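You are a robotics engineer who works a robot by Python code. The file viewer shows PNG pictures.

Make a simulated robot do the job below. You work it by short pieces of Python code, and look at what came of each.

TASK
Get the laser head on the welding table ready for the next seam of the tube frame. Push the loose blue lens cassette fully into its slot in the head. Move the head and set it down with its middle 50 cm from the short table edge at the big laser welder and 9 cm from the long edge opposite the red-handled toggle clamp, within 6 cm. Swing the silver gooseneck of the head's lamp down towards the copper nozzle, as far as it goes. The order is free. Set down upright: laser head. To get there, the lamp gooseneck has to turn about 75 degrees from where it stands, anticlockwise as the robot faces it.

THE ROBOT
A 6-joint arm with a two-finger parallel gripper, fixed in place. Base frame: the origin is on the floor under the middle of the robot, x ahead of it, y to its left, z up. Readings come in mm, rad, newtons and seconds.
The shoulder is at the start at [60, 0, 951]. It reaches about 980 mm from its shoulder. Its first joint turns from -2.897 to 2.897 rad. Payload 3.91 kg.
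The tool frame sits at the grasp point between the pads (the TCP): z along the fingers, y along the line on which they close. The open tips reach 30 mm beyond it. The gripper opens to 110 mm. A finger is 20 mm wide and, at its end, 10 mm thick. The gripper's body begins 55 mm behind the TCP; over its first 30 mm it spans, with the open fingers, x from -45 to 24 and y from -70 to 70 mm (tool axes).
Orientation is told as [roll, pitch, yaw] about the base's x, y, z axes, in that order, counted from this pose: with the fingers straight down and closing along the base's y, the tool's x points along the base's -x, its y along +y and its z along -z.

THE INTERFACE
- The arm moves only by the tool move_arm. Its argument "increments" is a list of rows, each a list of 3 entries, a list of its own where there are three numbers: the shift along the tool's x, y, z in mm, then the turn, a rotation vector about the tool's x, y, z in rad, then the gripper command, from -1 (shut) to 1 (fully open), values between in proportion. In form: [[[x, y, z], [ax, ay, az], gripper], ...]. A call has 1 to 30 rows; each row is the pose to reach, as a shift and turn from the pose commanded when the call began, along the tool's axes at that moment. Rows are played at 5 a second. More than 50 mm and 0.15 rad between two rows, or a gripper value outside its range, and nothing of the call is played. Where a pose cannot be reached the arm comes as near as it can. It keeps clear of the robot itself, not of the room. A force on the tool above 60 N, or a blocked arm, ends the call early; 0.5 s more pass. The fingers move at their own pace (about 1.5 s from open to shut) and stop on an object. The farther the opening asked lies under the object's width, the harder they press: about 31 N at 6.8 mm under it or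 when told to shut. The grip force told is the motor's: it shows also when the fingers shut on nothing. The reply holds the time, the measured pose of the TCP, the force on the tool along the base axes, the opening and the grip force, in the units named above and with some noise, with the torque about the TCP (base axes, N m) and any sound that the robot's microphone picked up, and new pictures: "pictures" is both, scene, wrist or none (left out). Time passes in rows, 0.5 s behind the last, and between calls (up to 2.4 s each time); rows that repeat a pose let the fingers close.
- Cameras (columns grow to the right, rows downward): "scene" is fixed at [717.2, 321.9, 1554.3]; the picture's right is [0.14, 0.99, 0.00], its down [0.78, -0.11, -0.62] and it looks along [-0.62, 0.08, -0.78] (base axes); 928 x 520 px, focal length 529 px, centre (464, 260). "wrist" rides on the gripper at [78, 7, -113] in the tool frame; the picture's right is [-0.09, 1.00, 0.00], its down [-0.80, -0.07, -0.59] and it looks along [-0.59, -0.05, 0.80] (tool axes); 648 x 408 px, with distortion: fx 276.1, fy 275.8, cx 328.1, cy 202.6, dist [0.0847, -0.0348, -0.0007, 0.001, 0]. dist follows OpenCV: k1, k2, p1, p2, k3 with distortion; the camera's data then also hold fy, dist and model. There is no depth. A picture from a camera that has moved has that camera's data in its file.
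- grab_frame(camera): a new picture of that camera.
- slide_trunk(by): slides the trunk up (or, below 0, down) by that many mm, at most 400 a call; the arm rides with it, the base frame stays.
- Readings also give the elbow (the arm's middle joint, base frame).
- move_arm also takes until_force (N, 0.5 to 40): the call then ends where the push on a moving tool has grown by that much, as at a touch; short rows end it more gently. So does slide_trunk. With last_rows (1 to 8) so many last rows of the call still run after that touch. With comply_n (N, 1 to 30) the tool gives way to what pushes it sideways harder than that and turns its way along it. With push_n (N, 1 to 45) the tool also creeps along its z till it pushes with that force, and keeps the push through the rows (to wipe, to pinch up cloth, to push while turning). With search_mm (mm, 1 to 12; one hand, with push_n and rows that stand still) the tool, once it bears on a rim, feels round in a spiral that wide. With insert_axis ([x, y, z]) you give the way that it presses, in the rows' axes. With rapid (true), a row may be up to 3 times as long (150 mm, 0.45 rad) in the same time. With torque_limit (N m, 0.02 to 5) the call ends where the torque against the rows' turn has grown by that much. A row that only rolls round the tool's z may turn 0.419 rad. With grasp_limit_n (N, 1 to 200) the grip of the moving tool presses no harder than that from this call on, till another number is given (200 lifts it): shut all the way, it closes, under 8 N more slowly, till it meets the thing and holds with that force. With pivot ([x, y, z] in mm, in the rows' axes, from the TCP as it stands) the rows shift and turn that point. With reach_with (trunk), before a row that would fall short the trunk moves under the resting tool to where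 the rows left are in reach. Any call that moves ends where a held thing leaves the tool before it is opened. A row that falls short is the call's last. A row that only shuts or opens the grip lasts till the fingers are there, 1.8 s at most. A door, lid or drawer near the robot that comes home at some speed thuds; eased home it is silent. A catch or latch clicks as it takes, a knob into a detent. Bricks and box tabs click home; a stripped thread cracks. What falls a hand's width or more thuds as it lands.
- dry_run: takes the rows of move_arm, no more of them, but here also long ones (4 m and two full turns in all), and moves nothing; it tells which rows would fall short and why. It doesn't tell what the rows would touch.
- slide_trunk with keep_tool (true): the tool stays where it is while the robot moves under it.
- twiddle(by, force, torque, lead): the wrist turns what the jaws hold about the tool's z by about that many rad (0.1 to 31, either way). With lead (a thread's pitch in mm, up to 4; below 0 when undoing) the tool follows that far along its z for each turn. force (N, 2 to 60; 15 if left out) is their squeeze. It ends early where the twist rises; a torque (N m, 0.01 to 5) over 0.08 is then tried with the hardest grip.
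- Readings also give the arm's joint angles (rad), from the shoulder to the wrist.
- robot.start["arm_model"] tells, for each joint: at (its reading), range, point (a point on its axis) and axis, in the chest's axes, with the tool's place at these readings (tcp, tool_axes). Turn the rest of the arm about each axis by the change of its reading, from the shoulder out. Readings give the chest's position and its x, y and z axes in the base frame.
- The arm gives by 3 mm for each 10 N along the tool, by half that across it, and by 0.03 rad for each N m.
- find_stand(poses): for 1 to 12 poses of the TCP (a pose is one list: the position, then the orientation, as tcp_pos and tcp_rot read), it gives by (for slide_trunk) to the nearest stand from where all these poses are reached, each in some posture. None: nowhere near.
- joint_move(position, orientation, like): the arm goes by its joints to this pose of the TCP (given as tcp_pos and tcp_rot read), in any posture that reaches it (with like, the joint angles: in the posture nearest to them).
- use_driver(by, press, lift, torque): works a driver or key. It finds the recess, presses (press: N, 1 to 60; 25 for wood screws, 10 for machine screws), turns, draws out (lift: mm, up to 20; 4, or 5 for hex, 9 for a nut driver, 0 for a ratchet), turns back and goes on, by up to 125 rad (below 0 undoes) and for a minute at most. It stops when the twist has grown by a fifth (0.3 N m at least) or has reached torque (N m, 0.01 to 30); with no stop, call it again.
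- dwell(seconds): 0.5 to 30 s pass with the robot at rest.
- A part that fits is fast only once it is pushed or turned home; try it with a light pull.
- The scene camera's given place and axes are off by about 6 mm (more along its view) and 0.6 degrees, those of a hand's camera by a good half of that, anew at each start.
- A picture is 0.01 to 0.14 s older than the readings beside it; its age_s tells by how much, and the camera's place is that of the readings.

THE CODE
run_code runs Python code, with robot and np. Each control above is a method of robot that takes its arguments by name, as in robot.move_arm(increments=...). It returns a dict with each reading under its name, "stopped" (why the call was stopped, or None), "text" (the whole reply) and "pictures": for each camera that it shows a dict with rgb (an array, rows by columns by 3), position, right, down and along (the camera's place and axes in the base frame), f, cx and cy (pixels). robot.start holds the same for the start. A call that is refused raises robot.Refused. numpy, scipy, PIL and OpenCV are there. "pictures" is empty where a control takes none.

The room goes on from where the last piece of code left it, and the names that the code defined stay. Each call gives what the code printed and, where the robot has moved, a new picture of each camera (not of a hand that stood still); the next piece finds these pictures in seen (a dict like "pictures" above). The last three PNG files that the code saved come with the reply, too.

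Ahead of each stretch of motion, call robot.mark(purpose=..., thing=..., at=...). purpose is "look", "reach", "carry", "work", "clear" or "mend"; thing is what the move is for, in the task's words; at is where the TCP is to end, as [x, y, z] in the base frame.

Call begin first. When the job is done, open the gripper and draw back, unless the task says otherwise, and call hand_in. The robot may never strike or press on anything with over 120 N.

Request:
begin()

```text
The code runs in /workdir/runs/start0.
clock: 0.0
tcp_pos: [-112.1, 484.3, 1069.5]
tcp_rot: [-0.001, -0.001, 0.0]
contact_force: [0.2, -0.3, -0.2]
moment: [0.0, 0.01, -0.01]
width: 110.0
finger_force: 0.1
joint angles: [-1.911, 0.276, 0.0, 1.536, 0.0, 1.33, 1.911]
elbow: [8.3, 137.9, 1325.9]
trunk travel left (down, up): [-376.0, 234.0]
chest position: [0.5, 0.4, 951.9]
chest axes: [[1.0, -0.0001, 0.0001], [0.0001, 1.0, -0.0001], [-0.0001, 0.0001, 1.0]]
at 0 s; pictures: scene, wrist
```

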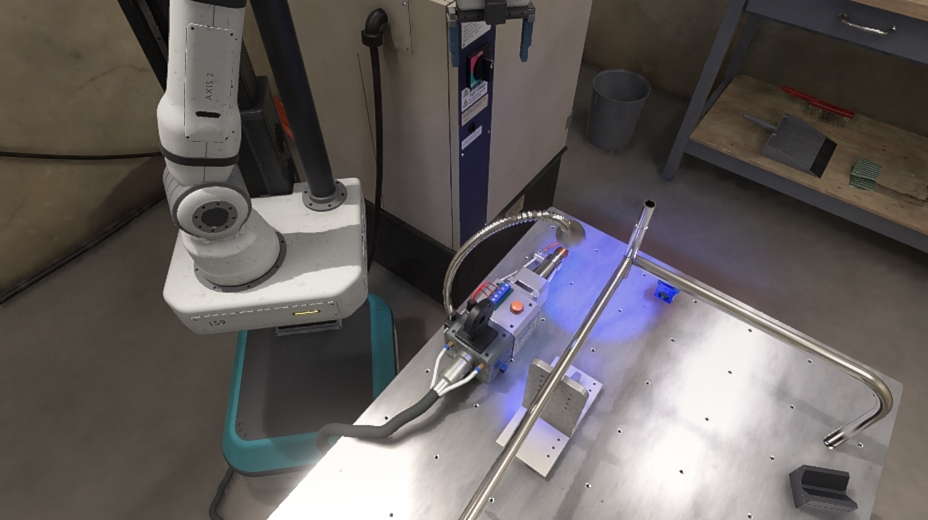

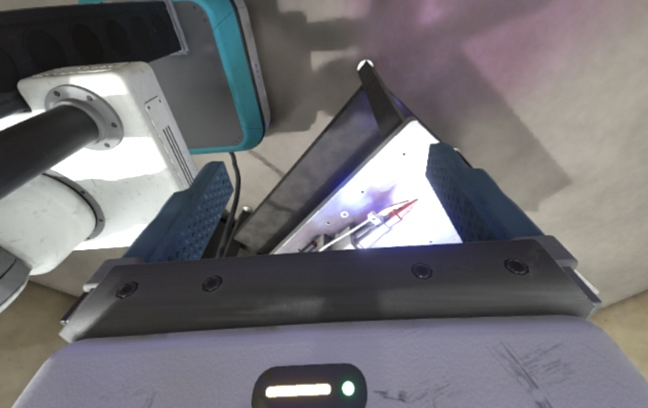

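```python
from PIL import Image
import cv2, json
S=robot.start
print({k:v for k,v in S.items() if k not in('pictures',)})
for k,p in S['pictures'].items():
    print(k,{a:b for a,b in p.items() if a!='rgb'})
sc=S['pictures']['scene']
def crop(p,box,s,name):
    im=Image.fromarray(p['rgb'] if isinstance(p,dict) else p).crop(box)
    im=im.resize((int(im.width*s),int(im.height*s)),Image.LANCZOS); im.save(name)
crop(sc,(400,180,700,440),4,'a.png')
crop(sc,(0,0,928,520),2,'b.png')
crop(S['pictures']['wrist'],(200,80,520,280),4,'c.png')
```

```text
{'stopped': None, 'text': 'clock: 0.0\ntcp_pos: [-112.1, 484.3, 1069.5]\ntcp_rot: [-0.001, -0.001, 0.0]\ncontact_force: [0.2, -0.3, -0.2]\nmoment: [0.0, 0.01, -0.01]\nwidth: 110.0\nfinger_force: 0.1\njoint angles: [-1.911, 0.276, 0.0, 1.536, 0.0, 1.33, 1.911]\nelbow: [8.3, 137.9, 1325.9]\ntrunk travel left (down, up): [-376.0, 234.0]\nchest position: [0.5, 0.4, 951.9]\nchest axes: [[1.0, -0.0001, 0.0001], [0.0001, 1.0, -0.0001], [-0.0001, 0.0001, 1.0]]', 'clock': 0.0, 'tcp_pos': [-112.1, 484.3, 1069.5], 'tcp_rot': [-0.001, -0.001, 0.0], 'contact_force': [0.2, -0.3, -0.2], 'moment': [0.0, 0.01, -0.01], 'width': 110.0, 'finger_force': 0.1, 'joint angles': [-1.911, 0.276, 0.0, 1.536, 0.0, 1.33, 1.911], 'elbow': [8.3, 137.9, 1325.9], 'trunk travel left (down, up)': [-376.0, 234.0], 'chest position': [0.5, 0.4, 951.9], 'chest axes': [[1.0, -0.0001, 0.0001], [0.0001, 1.0, -0.0001], [-0.0001, 0.0001, 1.0]], 'arm_model': {'at': [-1.91166, 0.27524, 0.0, 1.53572, 0.0, 1.33081, 1.91166], 'range': [[-2.86234, 2.86234], [-1.46608, 2.05949], [0.0, 0.0], [0.03491, 2.56563], [-2.86234, 2.86234], [-2.00713, 2.00713], [-3.00197, 3.00197]], 'point': [[60.1, -0.1, -159.9], [60.1, -0.1, 0.1], [49.2, 30.6, 115.6], [11.7, 136.6, 374.8], [-29.8, 253.5, 383.4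], [-111.5, 483.8, 323.6], [-111.5, 483.8, 253.6]], 'axis': [[-0.0001, 0.0001, -1.0], [-0.9425, -0.3343, 0.0001], [0.0, 0.0, 0.0], [-0.9425, -0.3343, 0.0001], [-0.3247, 0.9155, -0.2377], [-0.9425, -0.3343, 0.0], [0.0, 0.0, -1.0]], 'slides': [False, False, False, False, False, False, False], 'tcp': [-111.5, 483.8, 118.6], 'tool_axes': [[-1.0, 0.0, 0.0], [0.0, 1.0, 0.0], [0.0, 0.0, -1.0]]}}
scene {'position': array([ 717.2,  321.9, 1554.3]), 'right': array([0.135 , 0.9908, 0.    ]), 'down': array([ 0.7754, -0.1056, -0.6226]), 'along': array([-0.6169,  0.084 , -0.7825]), 'f': 529.1, 'cx': 464.0, 'cy': 260.0, 'age_s': 0.093}
wrist {'position': array([-189.9,  490.3, 1182.9]), 'right': array([8.740e-02, 9.962e-01, 3.000e-04]), 'down': array([ 0.8004, -0.0704,  0.5954]), 'along': array([ 0.593 , -0.0519, -0.8035]), 'f': 276.1, 'cx': 328.1, 'cy': 202.6, 'fy': 275.8, 'dist': array([ 0.0847, -0.0348, -0.0007,  0.001 ,  0.    ]), 'model': 'radial', 'age_s': 0.018}
at 0 s; pictures: a.png, b.png, c.png
```

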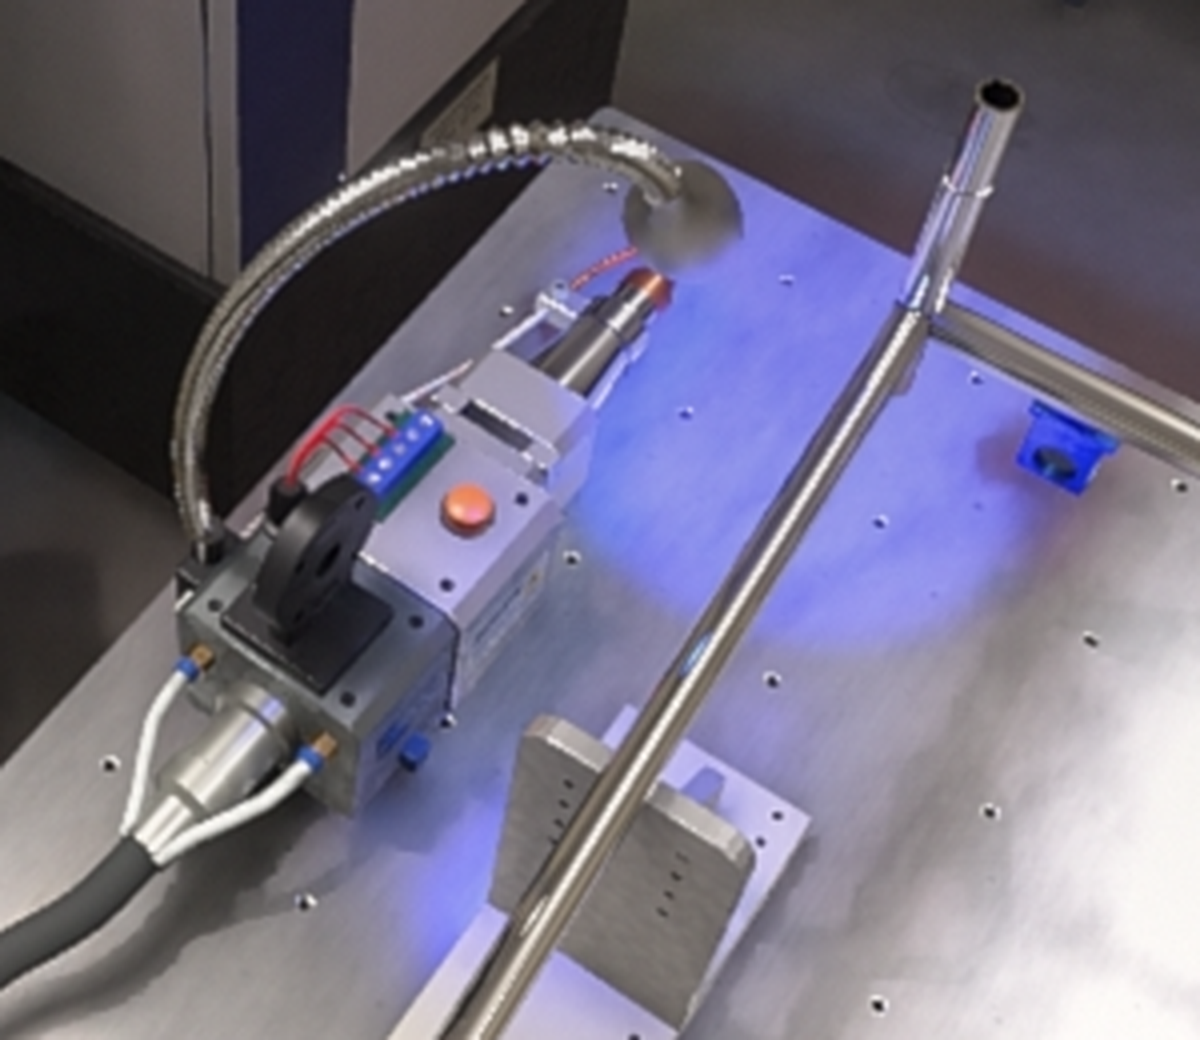

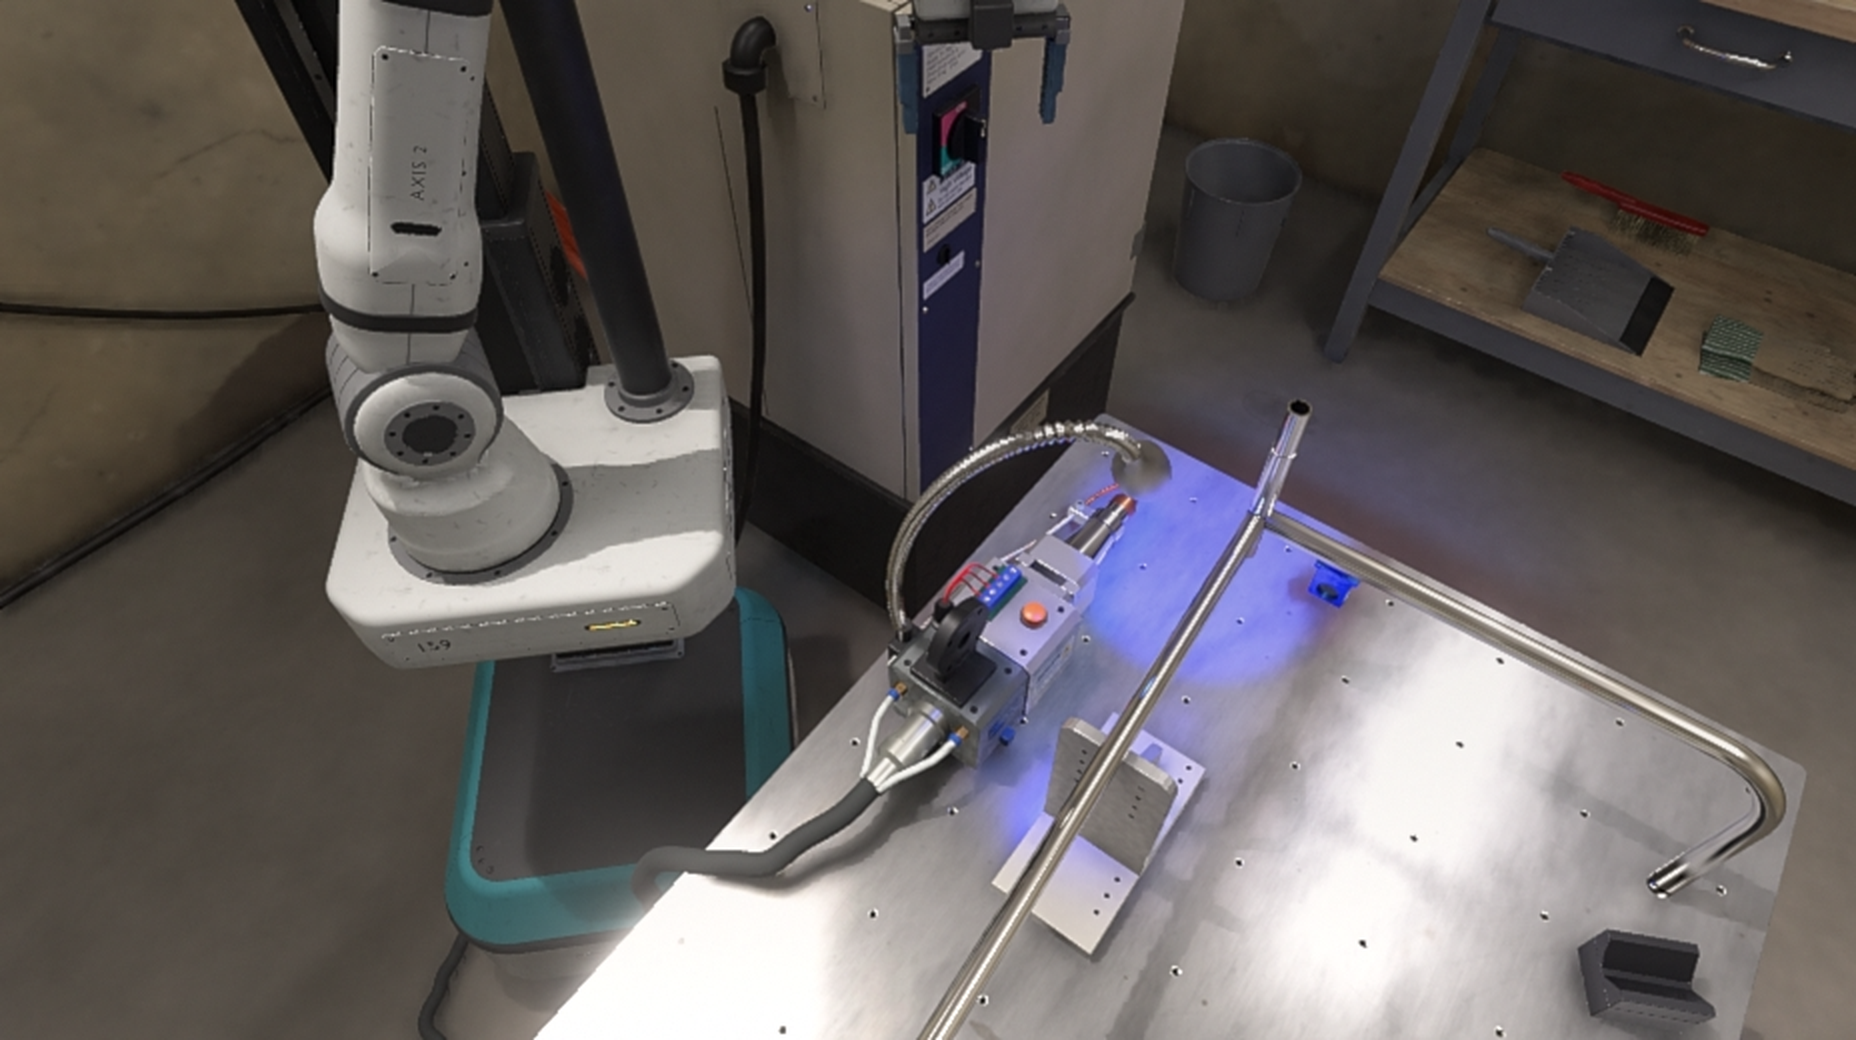

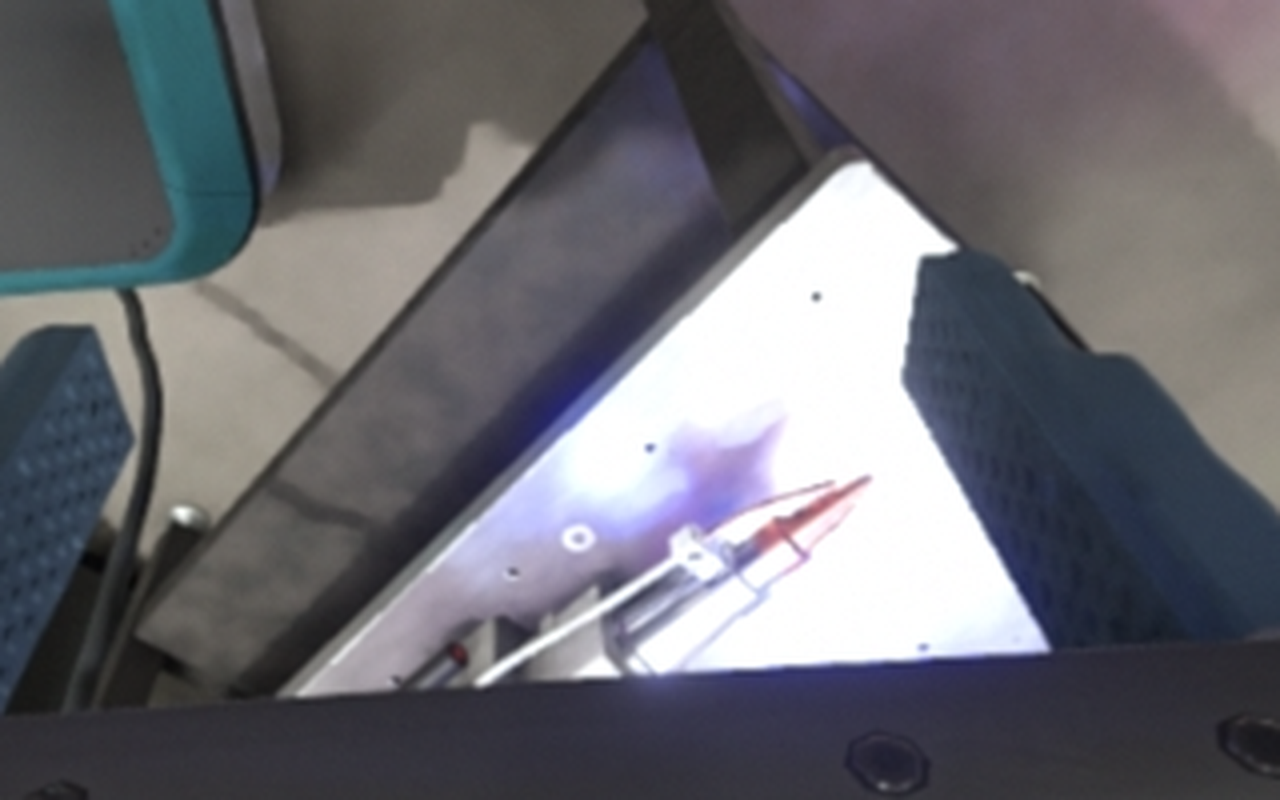

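```python
np.set_printoptions(precision=3,suppress=True)
def ray(p,u,v):
    if 'dist' in p:
        K=np.array([[p['f'],0,p['cx']],[0,p['fy'],p['cy']],[0,0,1]])
        x,y=cv2.undistortPointsIter(np.array([[[u,v]]],float),K,np.array(p['dist'],float),None,None,(cv2.TERM_CRITERIA_COUNT|cv2.TERM_CRITERIA_EPS,50,1e-9))[0,0]
    else:
        x,y=(u-p['cx'])/p['f'],(v-p['cy'])/p['f']
    d=np.array(p['along'])+x*np.array(p['right'])+y*np.array(p['down'])
    return np.array(p['position'],float),d/np.linalg.norm(d)
def proj(p,P):
    d=np.array(P,float)-np.array(p['position'])
    x,y,z=d@np.array(p['right']),d@np.array(p['down']),d@np.array(p['along'])
    x=x/z;y=y/z
    if 'dist' in p:
        k1,k2,p1,p2,k3=p['dist'];r2=x*x+y*y;f=1+k1*r2+k2*r2*r2+k3*r2**3
        xd=x*f+2*p1*x*y+p2*(r2+2*x*x);yd=y*f+p1*(r2+2*y*y)+2*p2*x*y
        return np.array([p['cx']+p['f']*xd,p['cy']+p['fy']*yd]).T
    return np.array([p['cx']+p['f']*x,p['cy']+p['f']*y]).T
def tri(obs):
    A=np.zeros((3,3));b=np.zeros(3);R=[]
    for p,u,v in obs:
        o,d=ray(p,u,v);M=np.eye(3)-np.outer(d,d);A+=M;b+=M@o;R.append((o,M))
    X=np.linalg.solve(A,b)
    return X,[round(float(np.linalg.norm(M@(X-o))),2) for o,M in R]
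def onz(p,u,v,z):
    o,d=ray(p,u,v);return o+d*(z-o[2])/d[2]
w0=S['pictures']['wrist']
for a,b in [((551.4,206.2),(413.4,119.5)),((552.1,226.3),(403.6,153.8)),((526.1,257.3),(362.1,191.6))]:
    print(tri([(sc,*a),(w0,*b)]))
# average several scene frames
fr=[robot.grab_frame(camera='scene') for i in range(8)]
print(fr[0].keys())
```

```text
(array([-25.511, 607.101, 761.186]), [0.22, 0.22])
(array([ 30.586, 595.768, 762.307]), [1.18, 1.18])
(array([101.489, 526.996, 761.209]), [0.7, 0.7])
dict_keys(['stopped', 'text', 'taken', 'pictures'])
at 0 s; pictures: none, as the robot has not moved
```

```python
fr+= [robot.grab_frame(camera='scene') for i in range(8)]
av=np.mean([f['pictures']['scene']['rgb'].astype(float) for f in fr],0)
sca=dict(sc);sca['rgb']=av.clip(0,255).astype(np.uint8)
from PIL import ImageDraw
def gcrop(p,box,s,name,step=10,pts=None,gamma=1):
    a=p['rgb'] if isinstance(p,dict) else p
    if gamma!=1: a=(255*(a/255.)**gamma).astype(np.uint8)
    im=Image.fromarray(a).crop(box)
    im=im.resize((int(im.width*s),int(im.height*s)),Image.BICUBIC)
    d=ImageDraw.Draw(im)
    for u in range(-(-box[0]//step)*step,box[2],step):
        x=(u-box[0]+.5)*s;d.line([(x,0),(x,8)],fill=(255,255,0));d.text((x+2,8),str(u),fill=(255,255,0))
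        for v in range(-(-box[1]//step)*step,box[3],step):
            y=(v-box[1]+.5)*s;d.point([(x,y),(x+1,y),(x,y+1),(x-1,y),(x,y-1)],fill=(255,255,0))
    for v in range(-(-box[1]//step)*step,box[3],step):
        y=(v-box[1]+.5)*s;d.line([(0,y),(8,y)],fill=(255,255,0));d.text((10,y-5),str(v),fill=(255,255,0))
    if pts is not None:
        for u,v in pts:
            x=(u-box[0]+.5)*s;y=(v-box[1]+.5)*s;d.ellipse([x-3,y-3,x+3,y+3],outline=(0,255,0))
    im.save(name)
gcrop(sca,(640,265,700,315),18,'a.png')
gcrop(sca,(480,230,590,320),11,'b.png')
gcrop(sca,(425,275,535,395),9,'c.png')
for n,uv in dict(c=(551.4,206.2),e1=(268,519),e2=(400,372),e3=(700,282),e4=(902,384),e5=(870,519),h1=(552.1,226.3),h2=(526.1,257.3),h3=(596,249.5),h4=(571,283),h5=(542.5,319),h6=(511.5,360),h7=(475.5,405),h8=(436,456.5),h9=(619.5,310),h10=(672,339.5),h11=(729,372),h12=(791.5,406.5)).items():
    print(n,onz(sc,*uv,761))
```

```text
c [-25.637 606.931 761.   ]
e1 [507.547  77.676 761.   ]
e2 [310.184 271.401 761.   ]
e3 [202.545 833.712 761.   ]
e4 [ 440.847 1073.368  761.   ]
e5 [619.618 900.194 761.   ]
h1 [ 29.663 594.971 761.   ]
h2 [101.337 526.33  761.   ]
h3 [100.594 665.201 761.   ]
h4 [172.476 596.058 761.   ]
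h5 [241.918 526.039 761.   ]
h6 [313.373 456.727 761.   ]
h7 [383.052 385.652 761.   ]
h8 [454.204 315.912 761.   ]
h9 [242.024 666.261 761.   ]
h10 [312.132 736.31  761.   ]
h11 [383.02  805.961 761.   ]
h12 [452.48  876.894 761.   ]
at 0 s; pictures: a.png, b.png, c.png
```

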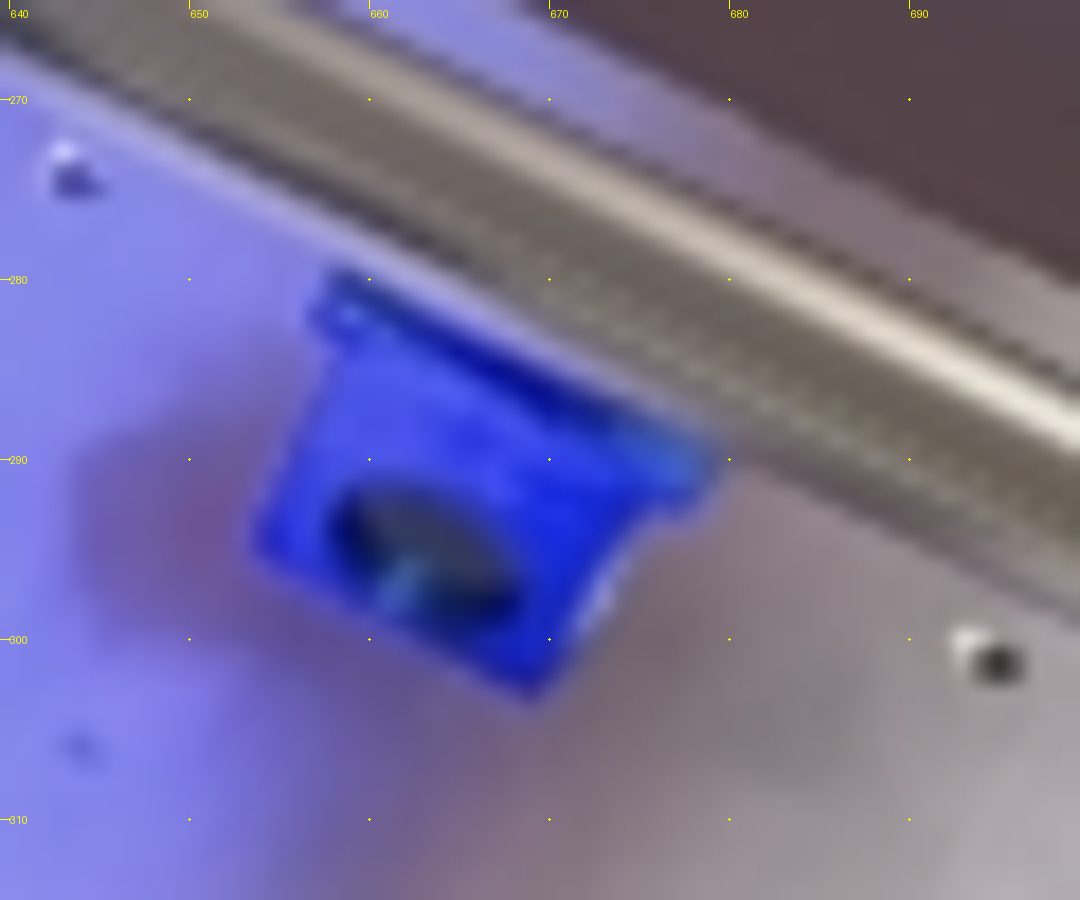

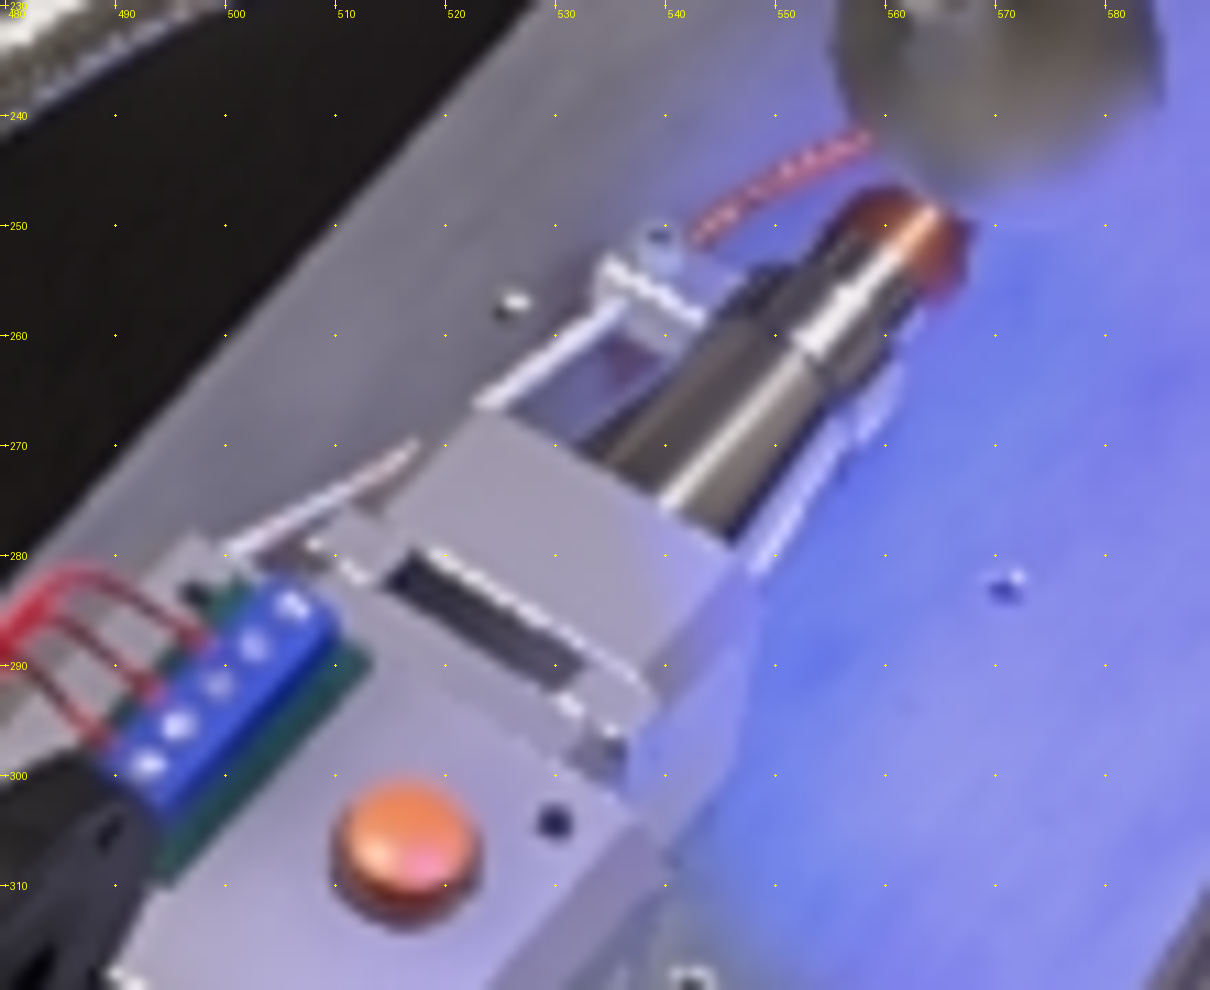

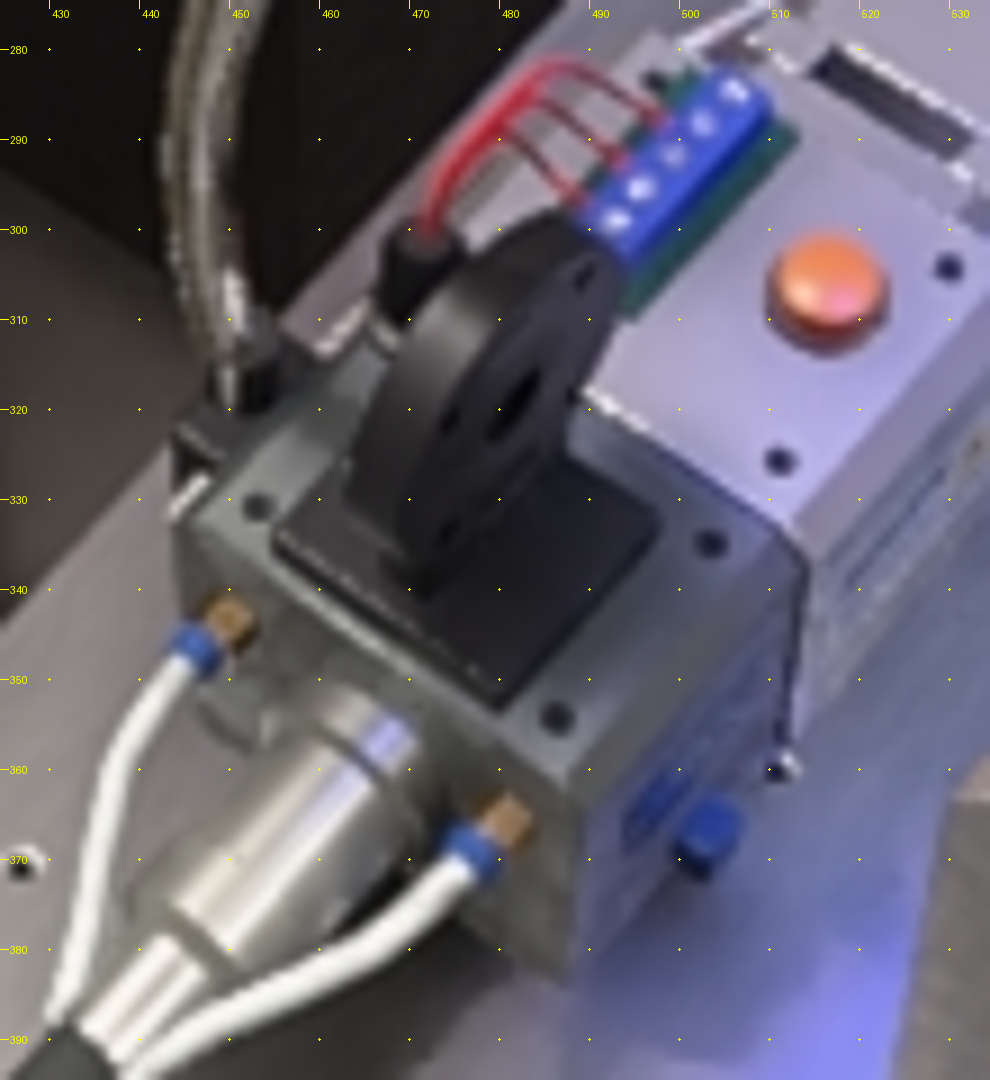

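```python
from scipy.spatial.transform import Rotation as Rot, Slerp
R0=np.diag([-1.,1,-1])
def Rof(rpy): return Rot.from_euler('xyz',rpy).as_matrix()@R0
def rpyof(R): return Rot.from_matrix(R@R0).as_euler('xyz')
C=np.array([-27.,606.,0]);ang=np.radians(-44.7)
U=np.array([np.cos(ang),np.sin(ang),0]);V=np.array([-np.sin(ang),np.cos(ang),0]);Z=np.array([0,0,1.])
def T(P): d=np.array(P)-C;return np.array([d@U,d@V,d@Z]).T
def B(u,v,z): return C+u*U+v*V+z*Z
cmd=dict(p=np.array([-111.5,484.0,1070.0]),R=Rof([0,0,0]),g=1.0)
def path(wps,vmax=40,wmax=0.12,nmin=3,smooth=True):
    # wps: list of (pos,R,g); returns list of poses, eased, corners rounded
    P=[cmd['p']]+[np.array(w[0],float) for w in wps];Rs=[cmd['R']]+[w[1] for w in wps];G=[cmd['g']]+[w[2] for w in wps]
    L=[max(np.linalg.norm(P[i+1]-P[i])/vmax,Rot.from_matrix(Rs[i].T@Rs[i+1]).magnitude()/wmax,1e-3) for i in range(len(wps))]
    s=np.r_[0,np.cumsum(L)];n=max(nmin,int(np.ceil(s[-1]))+2)
    w=np.ones(n)
    if smooth and n>=4: w[0]=w[-1]=.35;w[1]=w[-2]=.75
    t=np.cumsum(w)/w.sum()*s[-1];t[-1]=s[-1]
    sl=Slerp(s,Rot.from_matrix(np.array(Rs)));P=np.array(P)
    return [(np.array([np.interp(x,s,P[:,k]) for k in range(3)]),sl(x).as_matrix(),float(np.interp(x,s,G))) for x in t]
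def rows(poses):
    return [[(cmd['R'].T@(p-cmd['p'])).tolist(),Rot.from_matrix(cmd['R'].T@R).as_rotvec().tolist(),float(np.clip(g,-1,1))] for p,R,g in poses]
log=[]
def play(poses,**kw):
    r=robot.move_arm(increments=rows(poses),**kw);log.append(r)
    if r['stopped'] or any(k in kw for k in('comply_n','push_n')):
        cmd.update(p=np.array(r['tcp_pos'],float),R=Rof(r['tcp_rot']),g=poses[-1][2])
    else: cmd.update(p=poses[-1][0],R=poses[-1][1],g=poses[-1][2])
    print(r['text']);print('stopped:',r['stopped'],' uvz',T(r['tcp_pos']))
    return r
def gw(w): return w/55.-1
tgt=np.array([60,550,1170.])
ps=path([(tgt,Rof([0,0,0]),1)])
print(robot.dry_run(increments=rows(ps))['text'])
robot.mark(purpose='reach',thing='blue lens cassette',at=tgt.tolist())
r=play(ps)
```

```text
every row is in reach
clock: 2.0
tcp_pos: [61.5, 550.1, 1169.1]
tcp_rot: [-0.001, 0.001, 0.0]
contact_force: [0.1, 0.2, -0.1]
moment: [-0.02, -0.01, 0.04]
width: 110.0
finger_force: 0.0
joint angles: [-1.569, 0.382, 0.0, 1.112, 0.002, 1.649, 1.569]
elbow: [60.8, 183.5, 1309.8]
joints allow a turn about the tool's z of: [1.396, -4.538]
trunk travel left (down, up): [-376.0, 234.0]
chest position: [0.6, 0.4, 951.9]
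chest axes: [[1.0, -0.0001, 0.0], [0.0001, 1.0, 0.0], [0.0, 0.0, 1.0]]
stopped: None  uvz [ 102.226   22.517 1169.1  ]
at 2 s; pictures: scene, wrist
```

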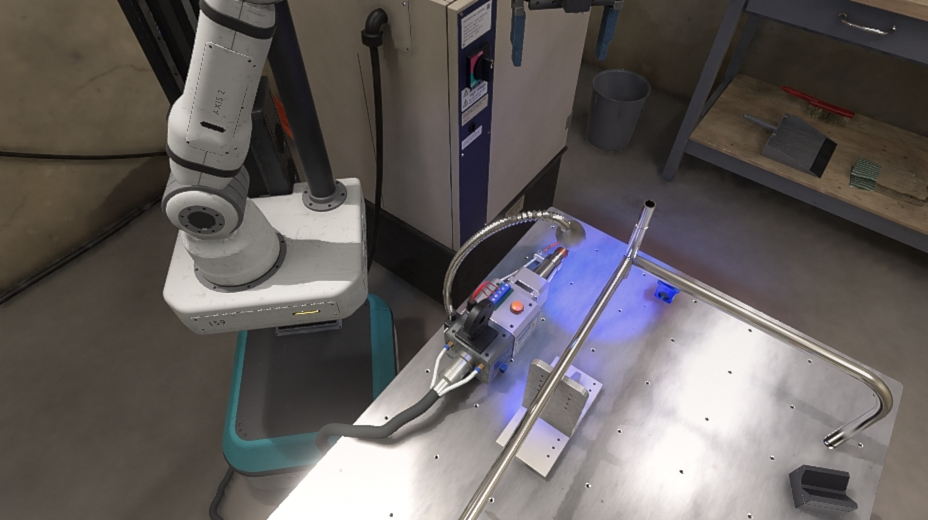

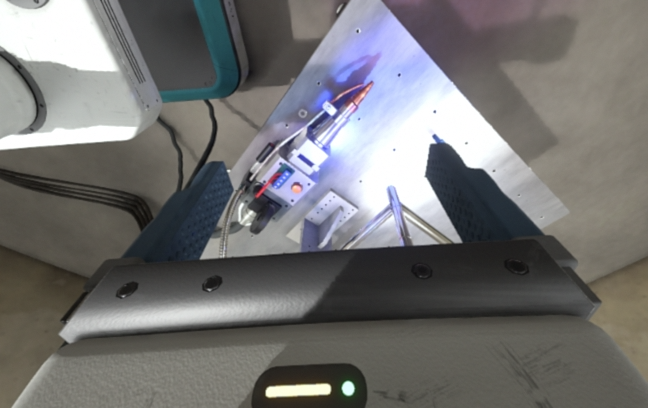

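```python
def avg(cam,n=8):
    fs=[robot.grab_frame(camera=cam)['pictures'][cam] for i in range(n)]
    p=dict(fs[-1]);p['rgb']=np.mean([f['rgb'].astype(float) for f in fs],0).round().astype(np.uint8)
    for k in('position','right','down','along'): p[k]=np.mean([f[k] for f in fs],0)
    return p
w1=avg('wrist');s1=avg('scene')
gcrop(w1,(205,70,385,265),6,'a.png')
gcrop(w1,(280,110,470,260),6,'b.png')
gcrop(s1,(430,190,670,340),6,'c.png')
```

```text
at 2 s; pictures: a.png, b.png, c.png
```

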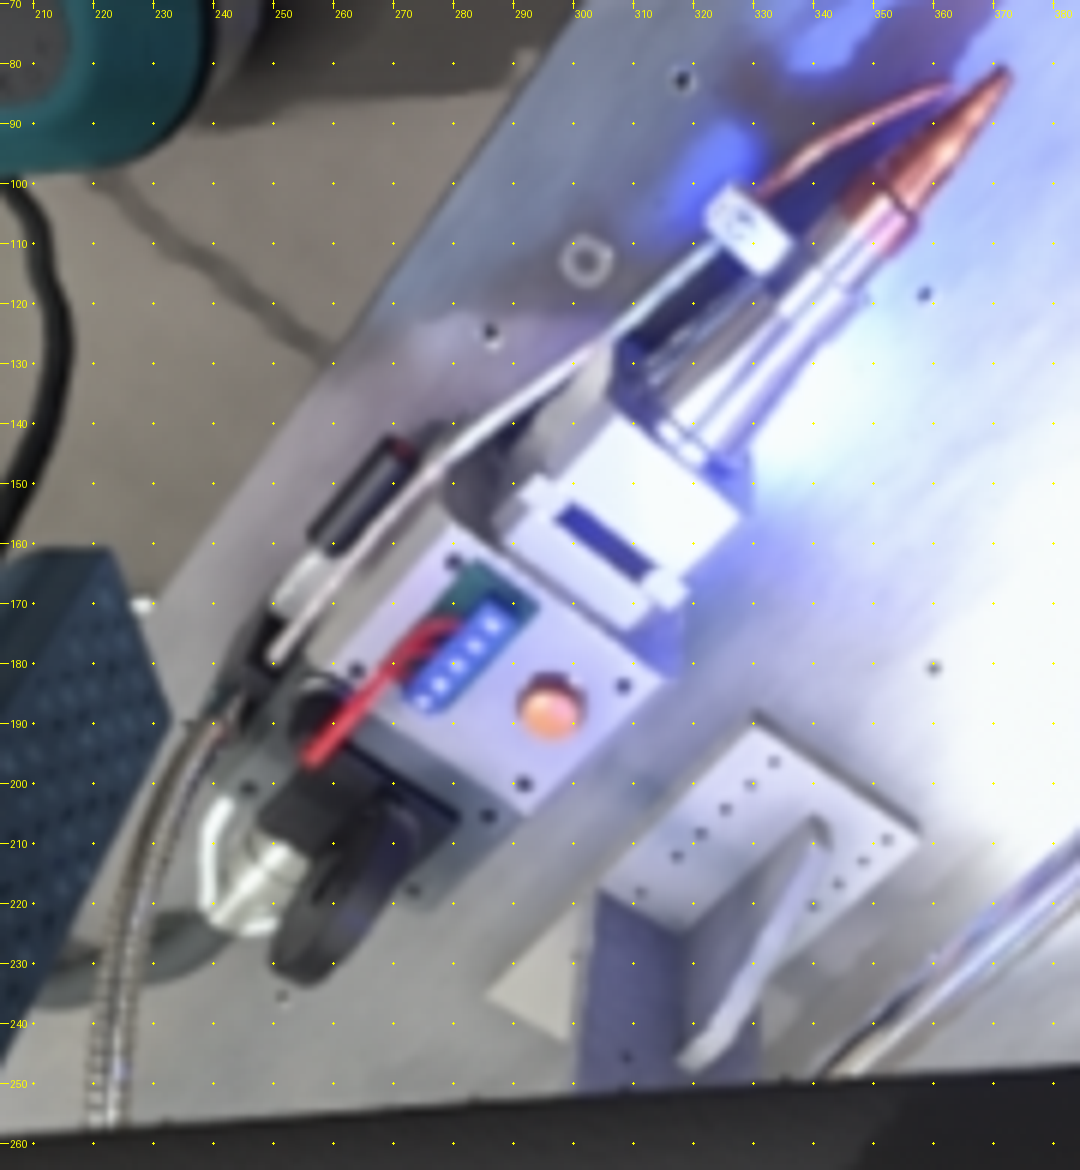

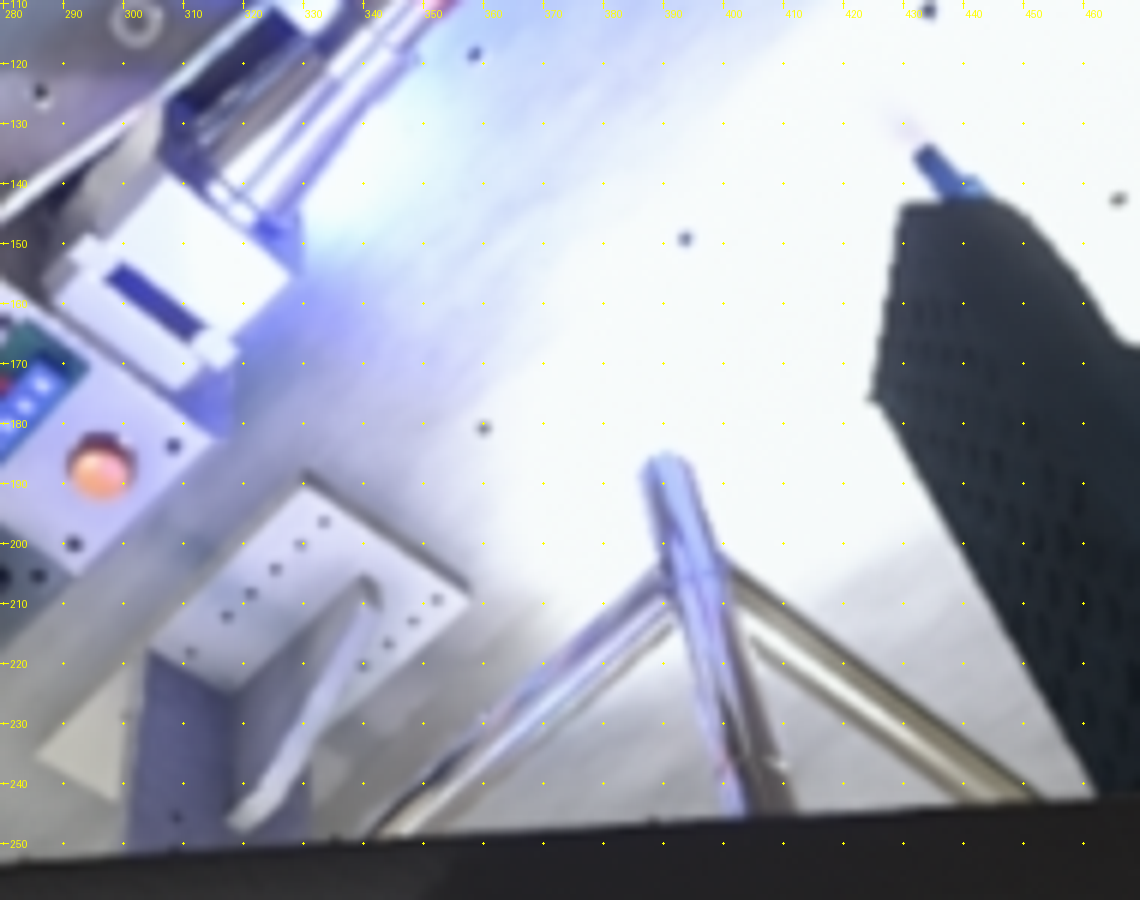

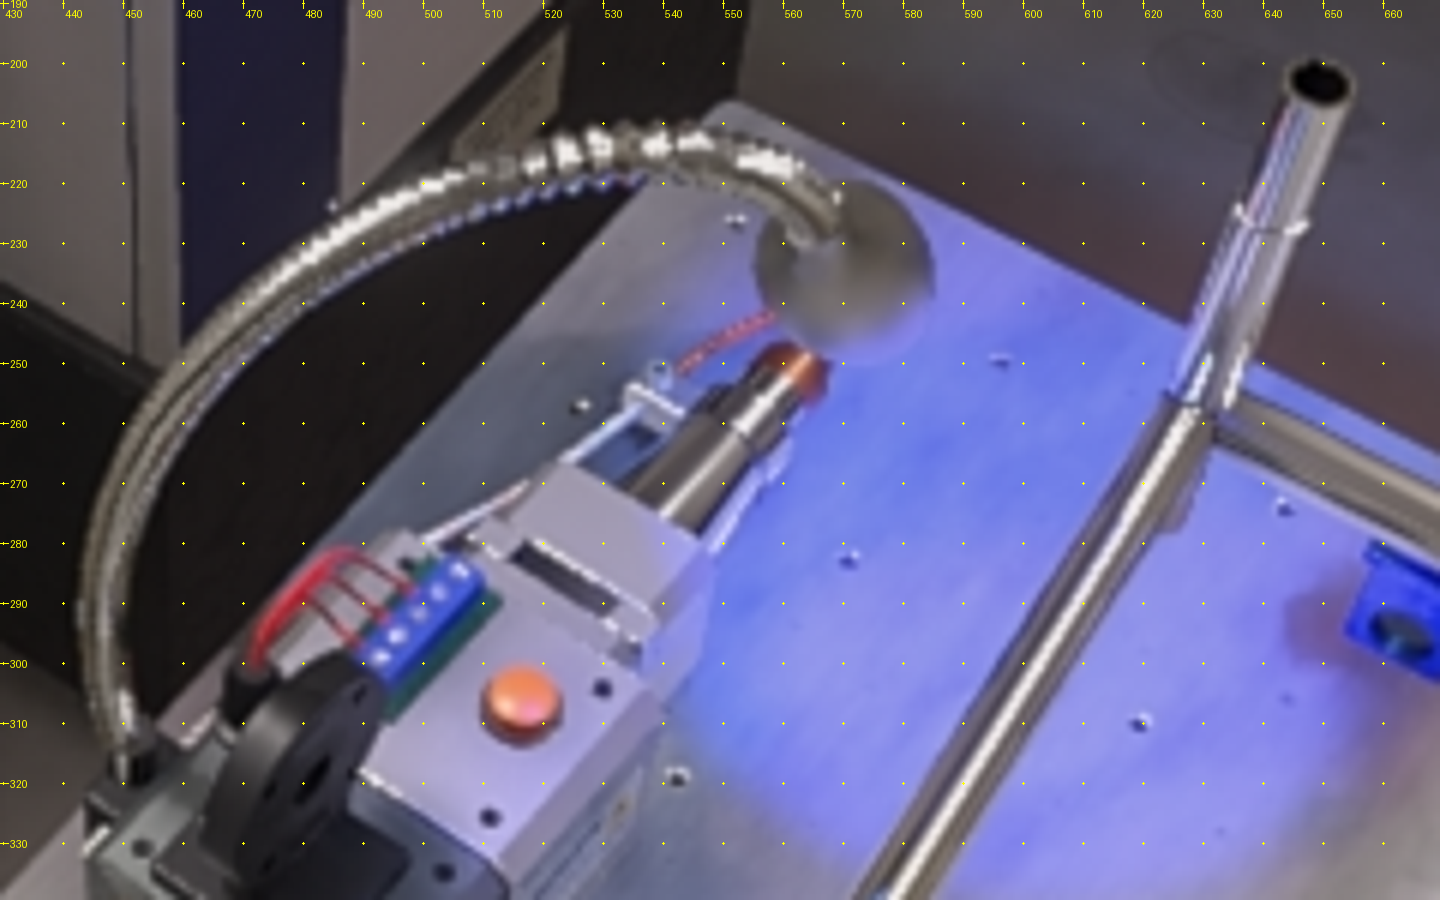

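```python
pairs=dict(h2=((526.2,257.3),(318,82.7)),h4=((571,283),(358.5,118.4)),h5=((542.3,319.2),(0,0)),h9=((619.3,310.1),(393.6,149.2)),
 sA=((529.9,304.3),(308.4,183.7)),sB=((511.1,325.7),(291.8,200.1)),sC=((497.3,283.5),(280,163)),sD=((503.4,334.9),(285.9,205.4)),sE=((486.3,354.3),(273.2,217.8)),sF=((453,330.8),(245.8,200.8)),
 slot1=((517,279.6),(299.8,153.1)),slot2=((514.4,282.6),(296.8,156.1)),slot3=((530.2,292.6),(311.3,166.8)),slot4=((533,289.7),(314,163.8)),
 blk1=((523.7,266.8),(307.5,139)),blk2=((546,279.5),(327.8,155.3)),btn=((516.5,305.5),(296.2,188)),joint=((631.5,259),(396.5,207)),stubbot=((623.5,276),(390.5,187)),gb=((451,314),(240,189)),disc=((476,317),(261,217)),cas=((658.5,280),(441,140)))
for n,(a,b) in pairs.items():
    if b==(0,0):continue
    X,e=tri([(s1,*a),(w1,*b)]);print(n,X.round(1),T(X).round(1),e)
gs=np.array([(451,315),(448,305),(446,293),(447,280),(450.5,268),(457,256),(465,246.5),(475,238.5),(487,230.5),(500,224.5),(512,220),(525,216.5),(538,215),(550,216.5),(559,220.5),(565,226)],float)
from scipy.interpolate import splprep,splev
tck,_=splprep(gs.T,s=3);gd=np.array(splev(np.linspace(0,1,300),tck)).T
for b in [(236,196),(231,206),(226.5,220),(224,232),(222.3,245),(222,256)]:
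    res=[tri([(s1,*a),(w1,*b)]) for a in gd];e=np.array([x[1][0] for x in res])
    for i in range(1,299):
        if e[i]<e[i-1] and e[i]<e[i+1]: print(b,gd[i].round(1),T(res[i][0]).round(1),e[i])
for z in (900,950,1000,1030,1060,1090):
    print(z,T(onz(s1,570,234,z)).round(),proj(w1,onz(s1,570,234,z)).round(),T(onz(s1,525,216.5,z)).round(),T(onz(s1,487,230.5,z)).round(),'stub',T(onz(s1,649,203.5,z)).round())
```

```text
h2 [103.1 526.1 763.2] [148.7  34.7 763.2] [0.16, 0.16]
h4 [172.9 595.9 761.6] [149.2 133.4 761.6] [0.01, 0.01]
h9 [242.8 665.5 762. ] [149.9 232.  762. ] [0.07, 0.07]
sA [260.  492.2 841.1] [284.1 121.  841.1] [0.67, 0.67]
sB [295.4 454.5 840.9] [335.7 119.1 840.9] [0.65, 0.65]
sC [212.1 447.3 841. ] [281.6  55.4 841. ] [0.69, 0.69]
sD [308.9 440.  838.8] [355.6 118.3 838.8] [0.72, 0.72]
sE [338.6 408.1 838.9] [399.1 116.5 838.9] [0.58, 0.58]
sF [291.  363.2 838.6] [396.8  51.1 838.6] [0.64, 0.64]
slot1 [201.  483.8 830.3] [248.   73.5 830.3] [0.77, 0.77]
slot2 [206.5 477.9 830.3] [256.1  73.1 830.3] [0.4, 0.4]
slot3 [230.3 500.6 830.2] [257.1 106.1 830.2] [1.03, 1.03]
slot4 [224.8 506.5 829.8] [249.  106.4 829.8] [0.87, 0.87]
blk1 [175.6 500.9 830.3] [217.9  67.8 830.3] [1.0, 1.0]
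blk2 [208.6 532.9 831.9] [218.9 113.8 831.9] [1.46, 1.46]
btn [263.6 469.  847.5] [302.9 107.  847.5] [0.66, 0.66]
joint [258.8 639.3 932.1] [179.7 224.7 932.1] [0.5, 0.5]
stubbot [253.7 639.5 882.4] [176.  221.3 882.4] [0.57, 0.57]
gb [261.  362.4 841.5] [376.1  29.4 841.5] [0.76, 0.76]
disc [299.  399.  882.9] [377.3  82.2 882.9] [2.14, 2.14]
cas [213.3 740.  799.7] [ 76.5 264.3 799.7] [2.02, 2.02]
(236, 196) [448.3 307.5] [379.2  28.  862.5] 0.08
(236, 196) [468.2 244. ] [313.   16.8 945.1] 0.11
(231, 206) [446.6 299.5] [382.9  28.3 889.1] 0.02
(231, 206) [463.  249.1] [329.5  19.3 950.8] 0.05
(226.5, 220) [446.  291.3] [388.   32.3 919.9] 0.05
(226.5, 220) [458.3 254.6] [348.7  25.4 961.2] 0.05
(224, 232) [446.1 287.5] [394.   37.9 940.9] 0.02
(224, 232) [456.5 257.1] [361.2  31.8 972.8] 0.05
(222.3, 245) [446.2 286.9] [403.   45.7 959. ] 0.03
(222.3, 245) [456.2 257.6] [371.4  39.2 987.4] 0.03
(222, 256) [446.  291.3] [414.6  54.8 969.3] 0.05
(222, 256) [458.3 254.6] [ 375.2   45.9 1002.5] 0.04
900 [164. 115. 900.] [350. 151.] [176.  35. 900.] [240.   2. 900.] stub [ 21. 189. 900.]
950 [207. 131. 950.] [341. 193.] [218.  56. 950.] [277.  26. 950.] stub [ 75. 199. 950.]
1000 [ 251.  147. 1000.] [330. 239.] [ 260.   78. 1000.] [ 315.   50. 1000.] stub [ 129.  209. 1000.]
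1030 [ 276.  156. 1030.] [323. 268.] [ 286.   92. 1030.] [ 337.   65. 1030.] stub [ 162.  215. 1030.]
1060 [ 302.  166. 1060.] [316. 299.] [ 311.  105. 1060.] [ 360.   80. 1060.] stub [ 194.  221. 1060.]
1090 [ 328.  175. 1090.] [309. 331.] [ 336.  118. 1090.] [ 382.   94. 1090.] stub [ 227.  228. 1090.]
at 2 s; pictures: none, as the robot has not moved
```

```python
gcrop(w1,(290,20,420,130),8,'a.png')
gcrop(w1,(225,130,295,215),14,'b.png',gamma=.6)
gcrop(s1,(432,295,482,345),20,'c.png',gamma=.55)
tip,e=tri([(w0,417.3,198.8),(w1,372,81)]);print(T(tip),e)
sh=onz(w0,395.5,184,761);print(T(sh),T(onz(w1,381,54,761)))
for z in(1000,1050,1100,1150): print(T(sh+(tip-sh)*(z-761)/(tip[2]-761)),T(onz(s1,570,234,z)))
```

```text
[ 83.034  97.548 796.884] [0.88, 0.88]
[ 96.477  69.619 761.   ] [ 48.8    88.624 761.   ]
[   6.937  255.637 1000.   ] [ 250.587  146.655 1000.   ]
[ -11.796  294.553 1050.   ] [ 293.725  162.429 1050.   ]
[ -30.528  333.468 1100.   ] [ 336.863  178.204 1100.   ]
[ -49.26   372.384 1150.   ] [ 380.     193.978 1150.   ]
at 2 s; pictures: a.png, b.png, c.png
```

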